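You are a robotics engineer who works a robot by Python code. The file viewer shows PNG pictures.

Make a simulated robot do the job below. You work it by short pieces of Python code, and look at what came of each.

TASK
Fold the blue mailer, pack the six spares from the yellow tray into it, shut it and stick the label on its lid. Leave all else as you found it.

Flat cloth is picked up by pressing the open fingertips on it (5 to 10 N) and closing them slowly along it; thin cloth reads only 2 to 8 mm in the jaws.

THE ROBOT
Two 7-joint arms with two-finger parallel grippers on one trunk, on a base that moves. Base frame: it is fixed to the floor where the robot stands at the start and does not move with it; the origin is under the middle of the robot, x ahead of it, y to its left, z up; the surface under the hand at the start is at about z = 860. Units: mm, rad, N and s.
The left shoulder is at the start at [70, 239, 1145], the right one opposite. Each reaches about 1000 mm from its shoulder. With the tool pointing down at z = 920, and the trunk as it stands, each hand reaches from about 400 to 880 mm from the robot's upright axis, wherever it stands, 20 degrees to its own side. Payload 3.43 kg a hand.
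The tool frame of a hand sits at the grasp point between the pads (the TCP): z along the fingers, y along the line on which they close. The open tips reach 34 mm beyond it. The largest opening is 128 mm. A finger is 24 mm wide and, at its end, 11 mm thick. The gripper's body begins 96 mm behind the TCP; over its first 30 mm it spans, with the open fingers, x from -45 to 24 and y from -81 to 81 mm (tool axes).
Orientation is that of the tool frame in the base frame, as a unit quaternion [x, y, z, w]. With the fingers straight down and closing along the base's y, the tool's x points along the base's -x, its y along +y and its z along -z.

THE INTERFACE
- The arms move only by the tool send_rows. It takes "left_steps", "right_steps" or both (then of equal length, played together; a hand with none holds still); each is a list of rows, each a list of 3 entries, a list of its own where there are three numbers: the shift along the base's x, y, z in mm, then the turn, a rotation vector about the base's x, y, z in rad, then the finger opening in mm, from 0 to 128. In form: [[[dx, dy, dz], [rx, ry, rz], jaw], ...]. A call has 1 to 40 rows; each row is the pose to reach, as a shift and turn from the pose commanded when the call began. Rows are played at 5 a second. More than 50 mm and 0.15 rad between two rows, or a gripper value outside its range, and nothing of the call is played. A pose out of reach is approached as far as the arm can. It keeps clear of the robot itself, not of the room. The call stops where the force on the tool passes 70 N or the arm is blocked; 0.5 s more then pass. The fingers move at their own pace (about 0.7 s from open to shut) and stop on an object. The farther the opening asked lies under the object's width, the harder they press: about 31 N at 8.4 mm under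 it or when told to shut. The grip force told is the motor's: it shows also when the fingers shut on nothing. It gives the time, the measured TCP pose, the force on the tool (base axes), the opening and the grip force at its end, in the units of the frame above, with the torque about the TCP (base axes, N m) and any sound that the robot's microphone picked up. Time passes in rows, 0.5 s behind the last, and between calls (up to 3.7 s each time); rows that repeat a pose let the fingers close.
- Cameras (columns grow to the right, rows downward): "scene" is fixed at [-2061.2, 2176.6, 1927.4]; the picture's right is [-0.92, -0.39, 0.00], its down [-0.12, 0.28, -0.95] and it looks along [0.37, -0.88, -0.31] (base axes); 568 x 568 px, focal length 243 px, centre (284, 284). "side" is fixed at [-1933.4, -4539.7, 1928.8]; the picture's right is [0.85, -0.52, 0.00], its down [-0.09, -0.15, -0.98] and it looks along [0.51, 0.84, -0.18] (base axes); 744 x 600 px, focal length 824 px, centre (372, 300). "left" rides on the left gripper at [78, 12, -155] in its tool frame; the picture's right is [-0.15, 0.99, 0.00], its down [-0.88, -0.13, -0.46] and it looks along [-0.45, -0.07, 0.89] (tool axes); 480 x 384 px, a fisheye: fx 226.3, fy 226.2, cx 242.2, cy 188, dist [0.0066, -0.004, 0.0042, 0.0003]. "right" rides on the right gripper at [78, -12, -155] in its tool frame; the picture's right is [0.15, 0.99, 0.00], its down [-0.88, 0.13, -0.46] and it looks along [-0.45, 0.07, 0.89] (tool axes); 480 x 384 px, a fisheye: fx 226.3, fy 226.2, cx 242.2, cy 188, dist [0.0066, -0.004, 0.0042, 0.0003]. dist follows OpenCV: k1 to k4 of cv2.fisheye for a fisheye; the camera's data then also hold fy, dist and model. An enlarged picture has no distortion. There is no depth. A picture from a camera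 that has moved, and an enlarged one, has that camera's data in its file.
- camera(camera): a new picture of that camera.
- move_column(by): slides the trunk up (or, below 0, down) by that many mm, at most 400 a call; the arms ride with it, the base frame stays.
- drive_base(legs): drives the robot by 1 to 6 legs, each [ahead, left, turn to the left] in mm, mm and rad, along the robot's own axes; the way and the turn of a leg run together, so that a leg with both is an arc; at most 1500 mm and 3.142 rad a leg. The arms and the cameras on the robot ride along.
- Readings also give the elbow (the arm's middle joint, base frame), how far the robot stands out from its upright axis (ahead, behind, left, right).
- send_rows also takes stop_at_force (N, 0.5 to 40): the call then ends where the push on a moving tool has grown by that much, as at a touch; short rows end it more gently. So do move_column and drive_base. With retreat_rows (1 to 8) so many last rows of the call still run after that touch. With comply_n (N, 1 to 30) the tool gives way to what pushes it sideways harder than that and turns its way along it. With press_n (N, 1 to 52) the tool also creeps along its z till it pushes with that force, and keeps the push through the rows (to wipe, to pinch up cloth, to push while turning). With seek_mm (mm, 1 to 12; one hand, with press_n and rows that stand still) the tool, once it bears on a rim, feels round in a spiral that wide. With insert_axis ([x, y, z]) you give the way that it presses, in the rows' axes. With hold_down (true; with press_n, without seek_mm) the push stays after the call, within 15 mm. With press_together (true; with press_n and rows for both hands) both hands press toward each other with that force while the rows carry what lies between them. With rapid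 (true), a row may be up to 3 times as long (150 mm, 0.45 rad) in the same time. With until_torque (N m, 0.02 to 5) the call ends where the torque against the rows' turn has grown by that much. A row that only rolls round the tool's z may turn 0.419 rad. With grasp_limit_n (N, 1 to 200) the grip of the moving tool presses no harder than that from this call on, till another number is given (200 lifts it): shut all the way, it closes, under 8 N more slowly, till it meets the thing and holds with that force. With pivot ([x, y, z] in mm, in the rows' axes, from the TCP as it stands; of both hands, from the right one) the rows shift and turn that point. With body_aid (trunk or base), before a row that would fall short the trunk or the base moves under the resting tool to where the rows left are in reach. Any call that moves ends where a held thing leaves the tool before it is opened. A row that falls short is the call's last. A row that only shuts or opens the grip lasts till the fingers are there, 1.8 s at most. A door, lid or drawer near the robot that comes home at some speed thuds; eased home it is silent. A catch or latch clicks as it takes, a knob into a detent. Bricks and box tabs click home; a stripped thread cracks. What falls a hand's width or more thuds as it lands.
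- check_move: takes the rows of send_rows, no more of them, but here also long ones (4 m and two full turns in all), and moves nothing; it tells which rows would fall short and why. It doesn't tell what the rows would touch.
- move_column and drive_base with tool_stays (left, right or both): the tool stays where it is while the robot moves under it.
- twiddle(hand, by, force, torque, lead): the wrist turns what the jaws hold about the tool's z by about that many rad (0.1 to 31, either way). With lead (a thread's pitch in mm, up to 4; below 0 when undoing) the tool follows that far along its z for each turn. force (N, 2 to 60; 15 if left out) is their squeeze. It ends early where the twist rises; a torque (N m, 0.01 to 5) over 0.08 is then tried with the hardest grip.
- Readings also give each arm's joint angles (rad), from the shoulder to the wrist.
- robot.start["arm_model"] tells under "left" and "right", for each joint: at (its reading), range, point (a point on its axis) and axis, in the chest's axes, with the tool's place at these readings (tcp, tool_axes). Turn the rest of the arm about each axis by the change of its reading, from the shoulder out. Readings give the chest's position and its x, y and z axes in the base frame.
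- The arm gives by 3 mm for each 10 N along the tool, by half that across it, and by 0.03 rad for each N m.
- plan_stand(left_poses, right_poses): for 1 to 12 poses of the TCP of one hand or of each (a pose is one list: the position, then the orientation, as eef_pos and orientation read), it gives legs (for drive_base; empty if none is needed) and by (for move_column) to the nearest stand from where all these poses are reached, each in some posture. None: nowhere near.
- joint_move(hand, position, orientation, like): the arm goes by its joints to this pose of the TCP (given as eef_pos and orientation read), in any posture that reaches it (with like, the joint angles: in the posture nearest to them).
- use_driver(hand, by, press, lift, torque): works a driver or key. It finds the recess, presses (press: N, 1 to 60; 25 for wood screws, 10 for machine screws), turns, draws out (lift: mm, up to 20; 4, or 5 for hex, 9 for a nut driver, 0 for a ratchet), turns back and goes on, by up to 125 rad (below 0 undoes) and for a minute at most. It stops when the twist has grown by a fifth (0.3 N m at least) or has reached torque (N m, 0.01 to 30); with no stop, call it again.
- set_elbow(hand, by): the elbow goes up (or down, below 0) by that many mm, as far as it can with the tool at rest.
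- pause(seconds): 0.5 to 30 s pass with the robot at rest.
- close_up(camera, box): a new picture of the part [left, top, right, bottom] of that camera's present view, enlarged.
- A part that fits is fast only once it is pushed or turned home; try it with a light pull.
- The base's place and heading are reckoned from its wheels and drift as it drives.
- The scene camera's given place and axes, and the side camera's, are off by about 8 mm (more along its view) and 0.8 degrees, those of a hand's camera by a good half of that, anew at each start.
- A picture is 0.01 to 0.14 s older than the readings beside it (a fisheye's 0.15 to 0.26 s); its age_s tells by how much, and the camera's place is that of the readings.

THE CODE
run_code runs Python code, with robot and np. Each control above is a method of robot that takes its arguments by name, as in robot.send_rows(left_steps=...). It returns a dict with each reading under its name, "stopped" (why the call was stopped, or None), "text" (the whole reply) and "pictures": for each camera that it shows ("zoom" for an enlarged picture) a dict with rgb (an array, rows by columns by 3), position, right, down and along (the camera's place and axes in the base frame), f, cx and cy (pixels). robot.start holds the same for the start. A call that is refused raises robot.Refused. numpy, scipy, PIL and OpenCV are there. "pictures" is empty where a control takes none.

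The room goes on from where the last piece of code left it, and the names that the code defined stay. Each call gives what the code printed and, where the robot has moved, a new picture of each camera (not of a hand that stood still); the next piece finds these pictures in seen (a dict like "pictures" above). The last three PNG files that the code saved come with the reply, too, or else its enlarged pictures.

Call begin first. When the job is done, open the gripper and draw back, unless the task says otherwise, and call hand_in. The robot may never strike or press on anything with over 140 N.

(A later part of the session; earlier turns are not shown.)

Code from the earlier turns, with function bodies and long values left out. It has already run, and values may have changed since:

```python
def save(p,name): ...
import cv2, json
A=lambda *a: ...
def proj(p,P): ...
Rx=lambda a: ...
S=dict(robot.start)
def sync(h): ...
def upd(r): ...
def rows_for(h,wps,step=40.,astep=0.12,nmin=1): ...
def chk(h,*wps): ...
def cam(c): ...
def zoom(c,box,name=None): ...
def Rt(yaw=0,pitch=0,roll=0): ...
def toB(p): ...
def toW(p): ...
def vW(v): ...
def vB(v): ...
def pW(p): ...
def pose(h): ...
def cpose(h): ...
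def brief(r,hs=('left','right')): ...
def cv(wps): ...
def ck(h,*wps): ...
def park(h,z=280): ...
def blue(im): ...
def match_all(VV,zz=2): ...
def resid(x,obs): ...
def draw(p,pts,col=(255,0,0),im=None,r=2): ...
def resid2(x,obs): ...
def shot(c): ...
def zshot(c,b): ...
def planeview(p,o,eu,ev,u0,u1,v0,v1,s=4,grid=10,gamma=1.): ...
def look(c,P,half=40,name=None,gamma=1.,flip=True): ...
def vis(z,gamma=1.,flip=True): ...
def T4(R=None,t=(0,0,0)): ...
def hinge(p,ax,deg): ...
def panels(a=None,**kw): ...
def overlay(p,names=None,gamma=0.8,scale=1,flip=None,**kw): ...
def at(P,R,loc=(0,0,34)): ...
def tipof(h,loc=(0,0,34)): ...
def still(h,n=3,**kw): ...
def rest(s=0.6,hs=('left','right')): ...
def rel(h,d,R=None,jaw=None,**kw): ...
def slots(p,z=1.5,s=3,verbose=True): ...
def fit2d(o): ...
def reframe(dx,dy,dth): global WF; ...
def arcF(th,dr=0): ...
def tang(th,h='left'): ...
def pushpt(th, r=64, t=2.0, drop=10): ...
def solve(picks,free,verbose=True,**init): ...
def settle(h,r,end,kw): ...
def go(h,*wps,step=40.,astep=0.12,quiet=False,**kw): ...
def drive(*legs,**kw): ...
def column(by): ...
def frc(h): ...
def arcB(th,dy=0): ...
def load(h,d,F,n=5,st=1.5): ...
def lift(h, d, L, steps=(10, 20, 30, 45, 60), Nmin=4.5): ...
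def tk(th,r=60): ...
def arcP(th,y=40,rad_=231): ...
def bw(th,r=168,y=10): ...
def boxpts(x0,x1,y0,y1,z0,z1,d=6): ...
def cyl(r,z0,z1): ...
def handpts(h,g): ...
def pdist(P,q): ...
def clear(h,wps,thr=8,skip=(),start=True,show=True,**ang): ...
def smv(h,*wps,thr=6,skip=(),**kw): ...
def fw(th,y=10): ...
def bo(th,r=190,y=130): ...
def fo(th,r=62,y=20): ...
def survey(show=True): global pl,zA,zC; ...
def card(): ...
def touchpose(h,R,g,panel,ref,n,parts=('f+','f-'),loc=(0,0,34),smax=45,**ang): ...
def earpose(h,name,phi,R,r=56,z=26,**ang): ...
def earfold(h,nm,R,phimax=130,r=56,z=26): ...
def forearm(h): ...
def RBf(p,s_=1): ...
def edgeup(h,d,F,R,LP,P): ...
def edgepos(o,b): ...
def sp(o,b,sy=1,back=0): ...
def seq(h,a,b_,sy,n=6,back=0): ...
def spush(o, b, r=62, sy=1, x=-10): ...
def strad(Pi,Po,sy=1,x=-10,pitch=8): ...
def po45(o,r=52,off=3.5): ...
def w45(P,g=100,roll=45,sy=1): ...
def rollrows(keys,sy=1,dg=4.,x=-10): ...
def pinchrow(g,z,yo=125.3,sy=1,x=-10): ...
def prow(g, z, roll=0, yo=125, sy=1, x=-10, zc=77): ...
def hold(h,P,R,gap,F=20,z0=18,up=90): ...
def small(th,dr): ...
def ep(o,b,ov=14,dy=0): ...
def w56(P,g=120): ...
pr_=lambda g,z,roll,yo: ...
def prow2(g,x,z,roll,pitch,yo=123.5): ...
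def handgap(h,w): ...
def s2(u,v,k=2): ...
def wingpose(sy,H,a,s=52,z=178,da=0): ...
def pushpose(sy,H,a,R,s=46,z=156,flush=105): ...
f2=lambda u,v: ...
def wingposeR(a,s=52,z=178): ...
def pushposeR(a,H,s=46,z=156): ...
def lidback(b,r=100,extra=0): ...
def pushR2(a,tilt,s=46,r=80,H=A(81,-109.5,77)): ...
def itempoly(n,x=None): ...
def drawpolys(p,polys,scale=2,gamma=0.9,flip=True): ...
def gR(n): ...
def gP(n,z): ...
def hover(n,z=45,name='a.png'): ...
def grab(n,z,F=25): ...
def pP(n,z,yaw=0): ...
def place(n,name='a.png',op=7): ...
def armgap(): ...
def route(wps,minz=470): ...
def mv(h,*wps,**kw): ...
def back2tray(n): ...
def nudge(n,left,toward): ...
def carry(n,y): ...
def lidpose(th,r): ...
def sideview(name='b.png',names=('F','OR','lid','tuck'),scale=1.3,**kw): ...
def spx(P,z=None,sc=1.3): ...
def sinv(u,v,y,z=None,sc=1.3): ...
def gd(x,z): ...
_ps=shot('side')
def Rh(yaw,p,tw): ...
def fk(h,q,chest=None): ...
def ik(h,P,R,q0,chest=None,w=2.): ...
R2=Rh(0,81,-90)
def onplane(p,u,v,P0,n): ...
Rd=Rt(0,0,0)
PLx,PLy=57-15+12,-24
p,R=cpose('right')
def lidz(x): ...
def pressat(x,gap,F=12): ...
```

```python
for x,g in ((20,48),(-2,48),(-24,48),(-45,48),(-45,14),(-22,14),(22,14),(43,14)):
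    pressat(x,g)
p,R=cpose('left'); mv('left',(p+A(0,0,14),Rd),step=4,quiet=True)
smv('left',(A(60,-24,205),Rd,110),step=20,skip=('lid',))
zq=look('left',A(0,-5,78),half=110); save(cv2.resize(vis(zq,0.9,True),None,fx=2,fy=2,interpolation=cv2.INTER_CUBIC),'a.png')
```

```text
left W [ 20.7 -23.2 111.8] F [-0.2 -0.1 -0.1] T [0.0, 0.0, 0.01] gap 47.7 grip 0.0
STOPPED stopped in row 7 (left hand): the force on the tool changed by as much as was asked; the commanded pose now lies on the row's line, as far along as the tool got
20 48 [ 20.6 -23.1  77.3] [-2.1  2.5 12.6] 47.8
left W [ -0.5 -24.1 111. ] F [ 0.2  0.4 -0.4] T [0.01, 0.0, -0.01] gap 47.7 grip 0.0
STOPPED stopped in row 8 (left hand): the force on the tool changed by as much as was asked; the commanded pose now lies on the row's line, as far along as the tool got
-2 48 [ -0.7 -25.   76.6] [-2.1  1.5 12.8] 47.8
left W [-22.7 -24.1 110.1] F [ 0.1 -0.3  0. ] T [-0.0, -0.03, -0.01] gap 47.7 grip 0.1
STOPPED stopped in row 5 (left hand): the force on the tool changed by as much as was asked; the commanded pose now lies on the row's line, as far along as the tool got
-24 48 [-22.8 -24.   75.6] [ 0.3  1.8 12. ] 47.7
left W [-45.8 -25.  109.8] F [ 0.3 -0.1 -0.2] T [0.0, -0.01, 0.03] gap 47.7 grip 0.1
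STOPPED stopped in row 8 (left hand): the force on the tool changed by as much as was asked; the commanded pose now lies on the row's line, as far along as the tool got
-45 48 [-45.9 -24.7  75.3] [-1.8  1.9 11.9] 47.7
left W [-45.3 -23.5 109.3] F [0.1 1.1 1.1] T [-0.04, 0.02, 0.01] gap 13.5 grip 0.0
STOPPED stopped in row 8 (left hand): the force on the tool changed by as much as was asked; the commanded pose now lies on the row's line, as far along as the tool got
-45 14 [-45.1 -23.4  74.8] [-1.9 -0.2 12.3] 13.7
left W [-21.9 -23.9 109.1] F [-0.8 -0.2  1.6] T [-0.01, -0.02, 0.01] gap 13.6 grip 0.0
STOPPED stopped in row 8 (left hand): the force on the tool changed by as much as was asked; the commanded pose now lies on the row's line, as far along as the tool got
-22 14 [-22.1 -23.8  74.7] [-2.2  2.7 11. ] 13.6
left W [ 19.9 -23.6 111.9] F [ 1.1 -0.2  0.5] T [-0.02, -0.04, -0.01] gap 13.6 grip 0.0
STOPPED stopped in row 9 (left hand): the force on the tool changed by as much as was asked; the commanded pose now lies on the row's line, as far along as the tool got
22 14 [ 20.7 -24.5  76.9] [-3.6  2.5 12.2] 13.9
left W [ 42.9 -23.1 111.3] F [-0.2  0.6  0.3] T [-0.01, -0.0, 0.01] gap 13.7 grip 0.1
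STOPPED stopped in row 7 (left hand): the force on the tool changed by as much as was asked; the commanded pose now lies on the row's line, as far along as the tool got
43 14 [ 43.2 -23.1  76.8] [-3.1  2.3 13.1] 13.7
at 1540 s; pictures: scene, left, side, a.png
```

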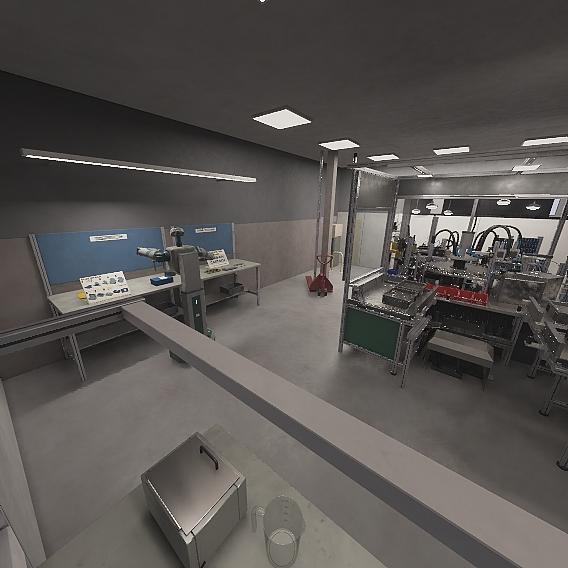

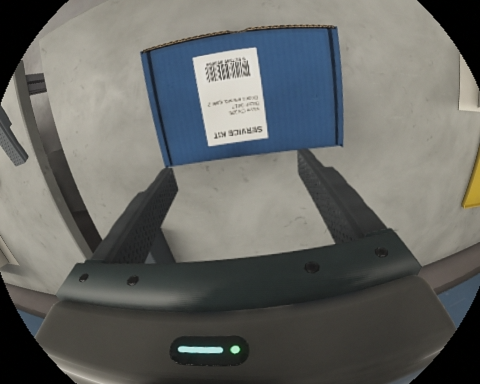

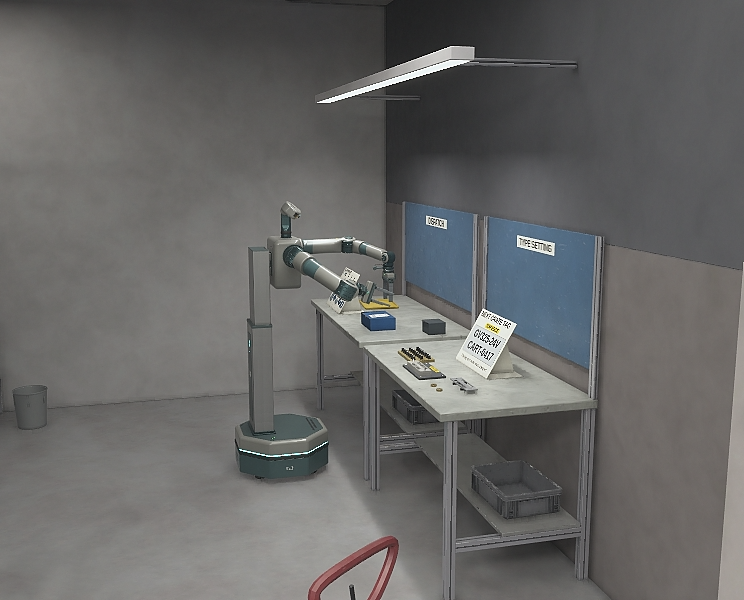

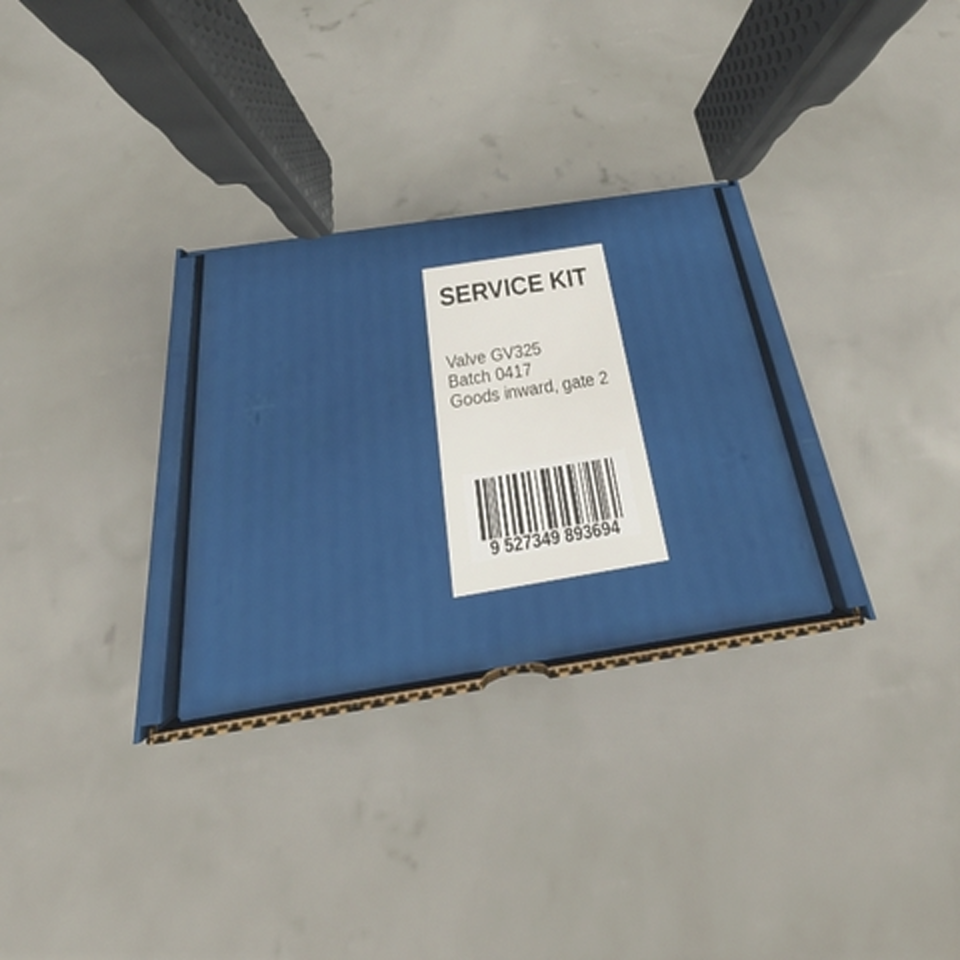

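```python
def labelpos(z):
    g=z['rgb'].astype(int); m=((g.min(2)>175)&(g.max(2)-g.min(2)<30)).astype(np.uint8)
    u,v=proj(z,A(0,-24,76))[0]
    m=cv2.morphologyEx(m,cv2.MORPH_CLOSE,np.ones((9,9),np.uint8)); n,lab=cv2.connectedComponents(m); m=(lab==lab[int(v),int(u)]).astype(np.uint8)
    c=max(cv2.findContours(m,cv2.RETR_EXTERNAL,cv2.CHAIN_APPROX_NONE)[0],key=len)[:,0]
    X=np.array([onplane(z,a,b,A(-26,0,75.3),A(-0.035,0,1)) for a,b in c[::3]])[:,:2]
    return cv2.minAreaRect(X.astype(np.float32))
o1=solve([(zq,*f2(178,250),'OL',2),(zq,*f2(736,181),'OR',2),(zq,*f2(135,742),'OL',1),(zq,*f2(873,618),'OR',1)],['dx','dy','dth'])
print(labelpos(zq))
smv('left',(at(A(25,-24,110),Rd),Rd,0),step=20,skip=('lid',))
mv('left',(at(A(25,-24,84),Rd),Rd,0,5),quiet=True)
mv('left',(at(A(25,-24,74),Rd),Rd),step=1.5,stop_at_force=2,quiet=True)
still('left',5,press_n=2,insert_axis=[0,0,-1]); 
p,R=cpose('left')
mv('left',(p+A(0,6,0),R),step=1,press_n=2,insert_axis=[0,0,-1])
p,R=cpose('left')
mv('left',(p+A(0,6,0),R),step=1,press_n=2,insert_axis=[0,0,-1]); sync('left')
p,R=cpose('left'); mv('left',(p+A(0,0,14),Rd),step=4,quiet=True)
smv('left',(A(60,-24,205),Rd,110),step=20,skip=('lid',)); still('left',3,quiet=True)
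zq2=look('left',A(0,-5,78),half=110); save(cv2.resize(vis(zq2,0.9,True),None,fx=2,fy=2,interpolation=cv2.INTER_CUBIC),'a.png')
print(labelpos(zq2))
```

```text
{'dx': -1.7, 'dy': -4.0, 'dth': -0.4} res [-0.8 -2.5  0.6 -1.3 -1.2  1.4  1.4  0.1]
((0.48108673095703125, -23.47500228881836), (114.94529724121094, 76.63396453857422), 0.38741976022720337)
left W [ 25.7 -23.6 110.5] F [ 0.3 -0.5  0.2] T [-0.03, 0.01, -0.03] gap 0.1 grip 23.6
STOPPED stopped in row 7 (left hand): the force on the tool changed by as much as was asked; the commanded pose now lies on the row's line, as far along as the tool got
left W [ 25.4 -24.1 110.4] F [-0.4 -1.5  3.8] T [-0.05, -0.06, 0.03] gap 0.1 grip 23.7
left W [ 24.6 -18.1 110.9] F [-0.2 -1.1  0.8] T [-0.05, -0.02, 0.0] gap 0.1 grip 22.8
left W [ 25.5 -11.2 110.4] F [ 0.6 -0.2  1.6] T [0.0, 0.0, 0.0] gap 0.1 grip 23.1
((0.4258079528808594, -23.05229949951172), (113.92853546142578, 76.0390625), 0.31030264496803284)
at 1553 s; pictures: scene, side, a.png
```

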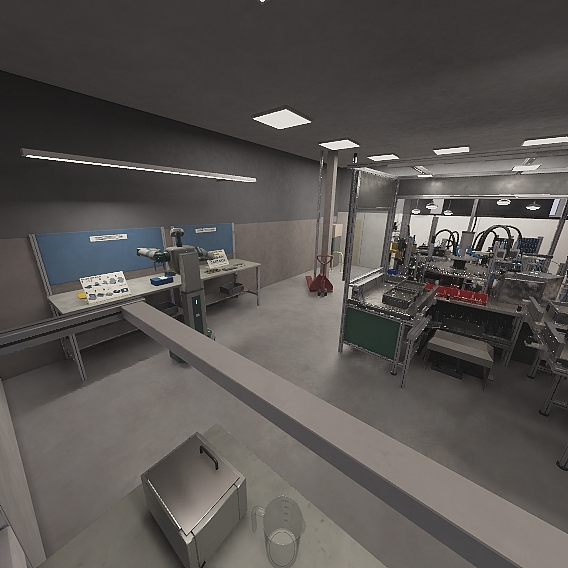

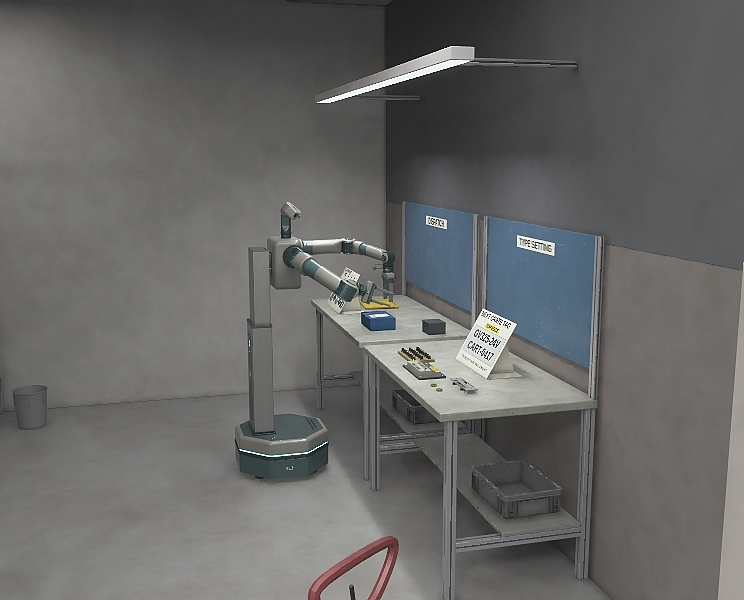

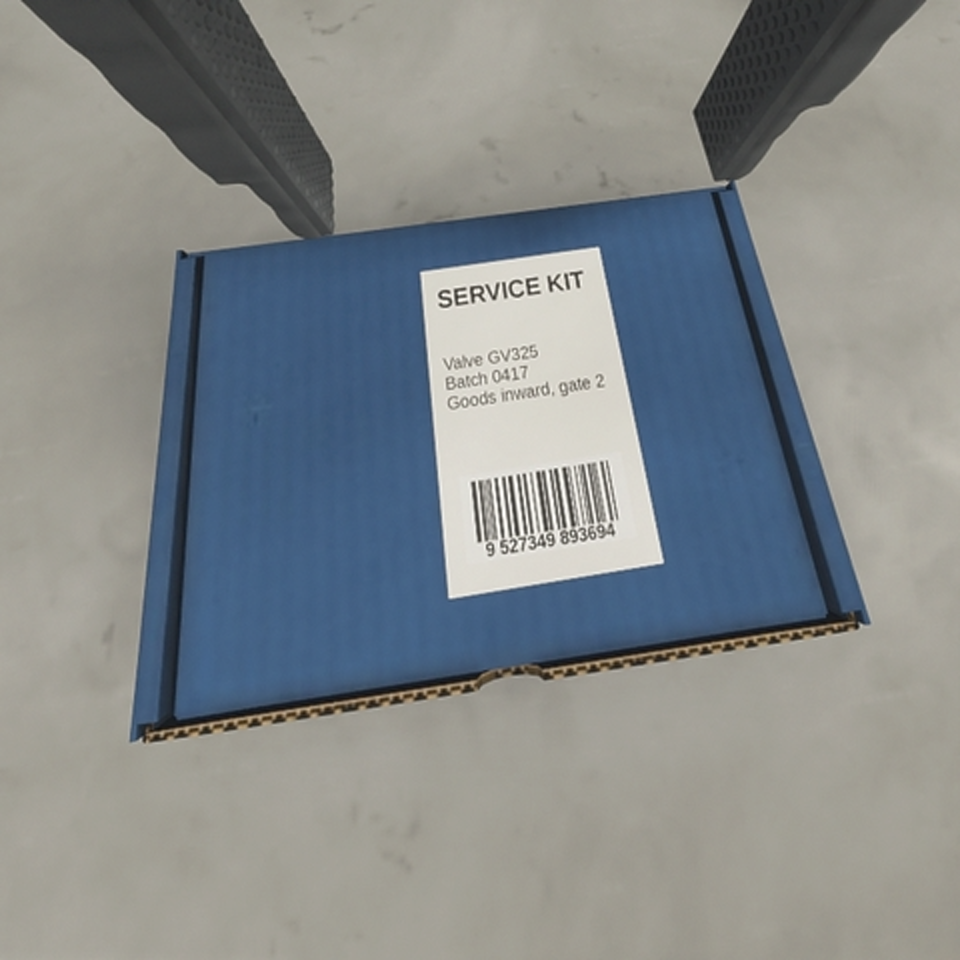

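```python
smv('left',(A(0,120,300),Rt(0,10,0),128),step=30)
smv('right',(A(-10,-300,330),Rh(0,55,-90),128),step=30)
drive([-150,0,0])
r=upd(robot.pause(seconds=10)); print(pose('left')[0],pose('right')[0],S['left_finger_gap'],S['right_finger_gap'])
zs=sideview(names=None)
pl_=shot('left'); zf=look('left',A(80,250,0),half=185); save(cv2.resize(vis(zf,0.9,True),None,fx=2,fy=2,interpolation=cv2.INTER_CUBIC),'a.png')
_u,_v=proj(_ps,A(100,100,60))[0]; zS=zshot('side',[_u-75,_v-55,_u+75,_v+55]); save(vis(zS,0.9,False),'c.png')
```

```text
chest [-768.7   -9.4  485.6] [-27.0, 21.2, -0.262] None
[-144.5  121.4  300. ] [-155.7 -303.1  329.8] 128.0 127.6
at 1569 s; pictures: scene, right, left, side, b.png, a.png, c.png
```

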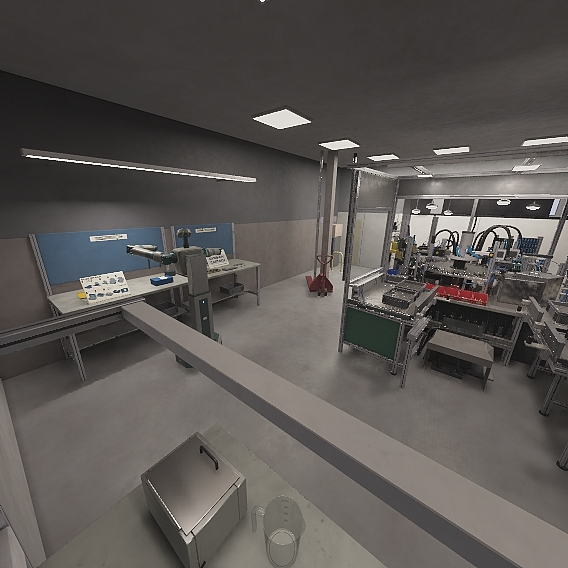

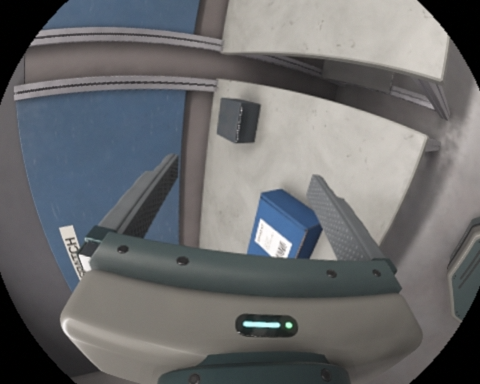

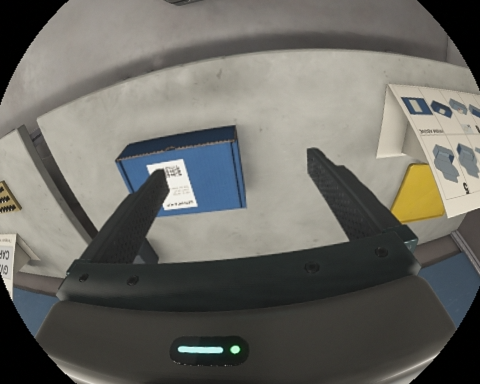

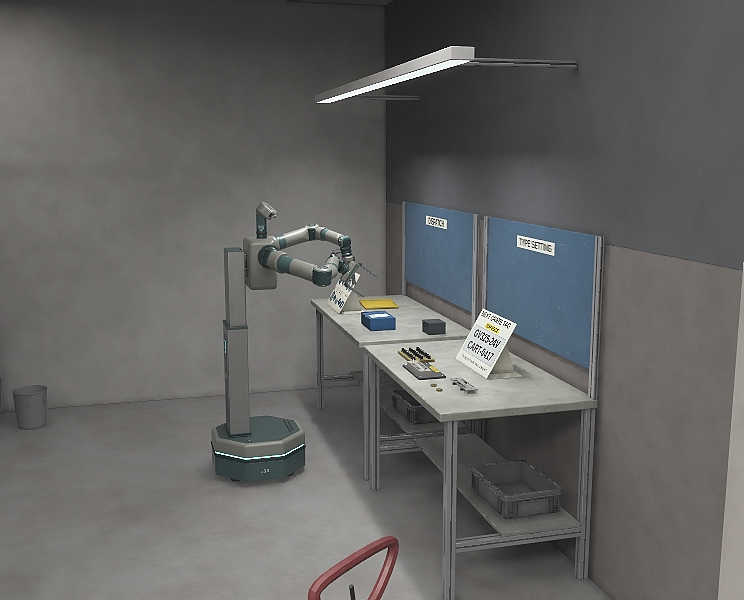

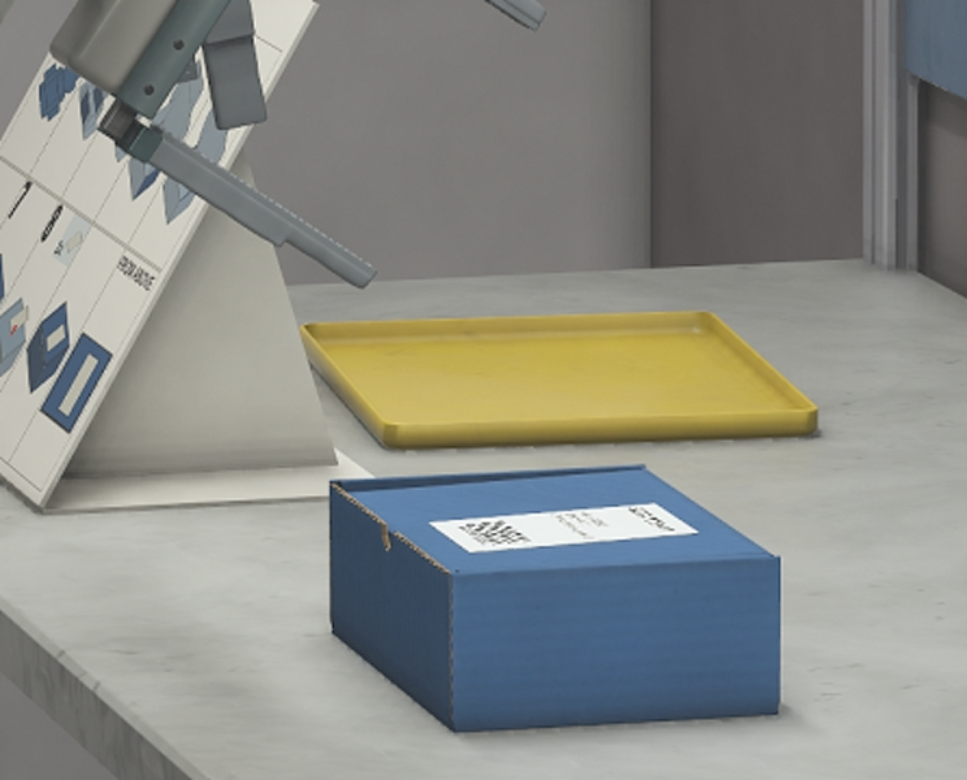

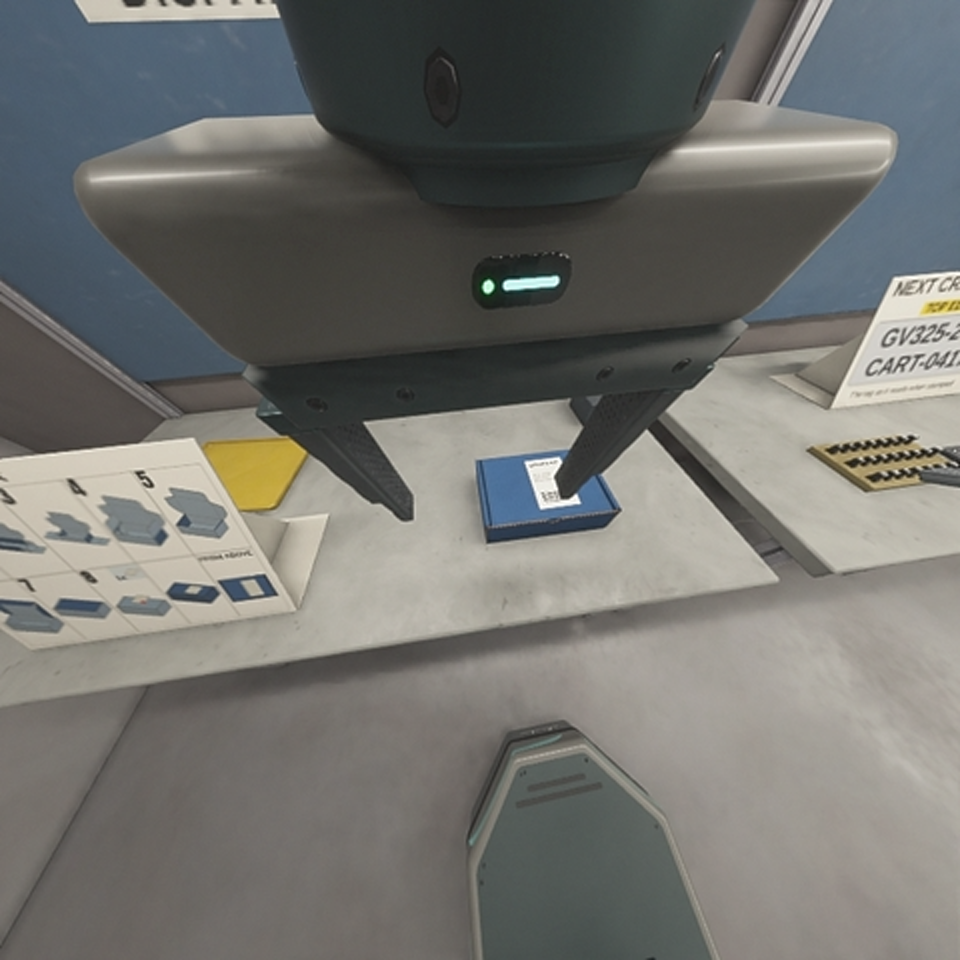

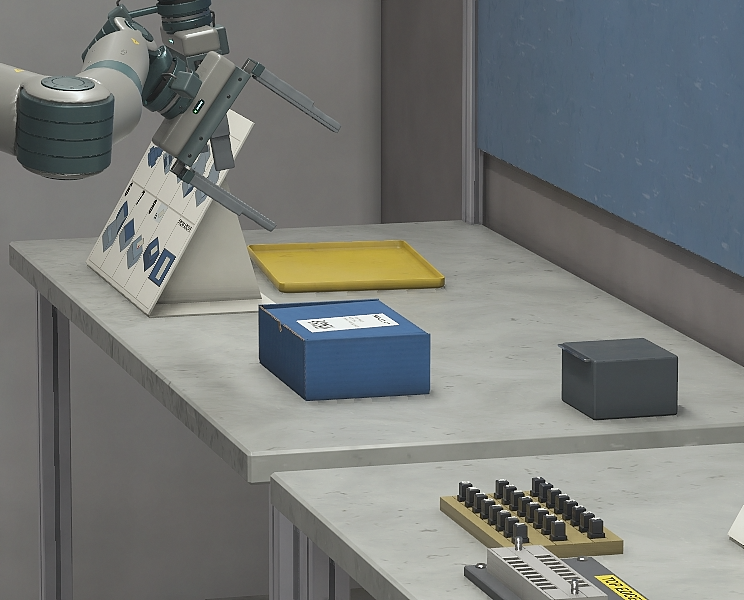

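Request:
hand_in()

```text
Handed in.
```

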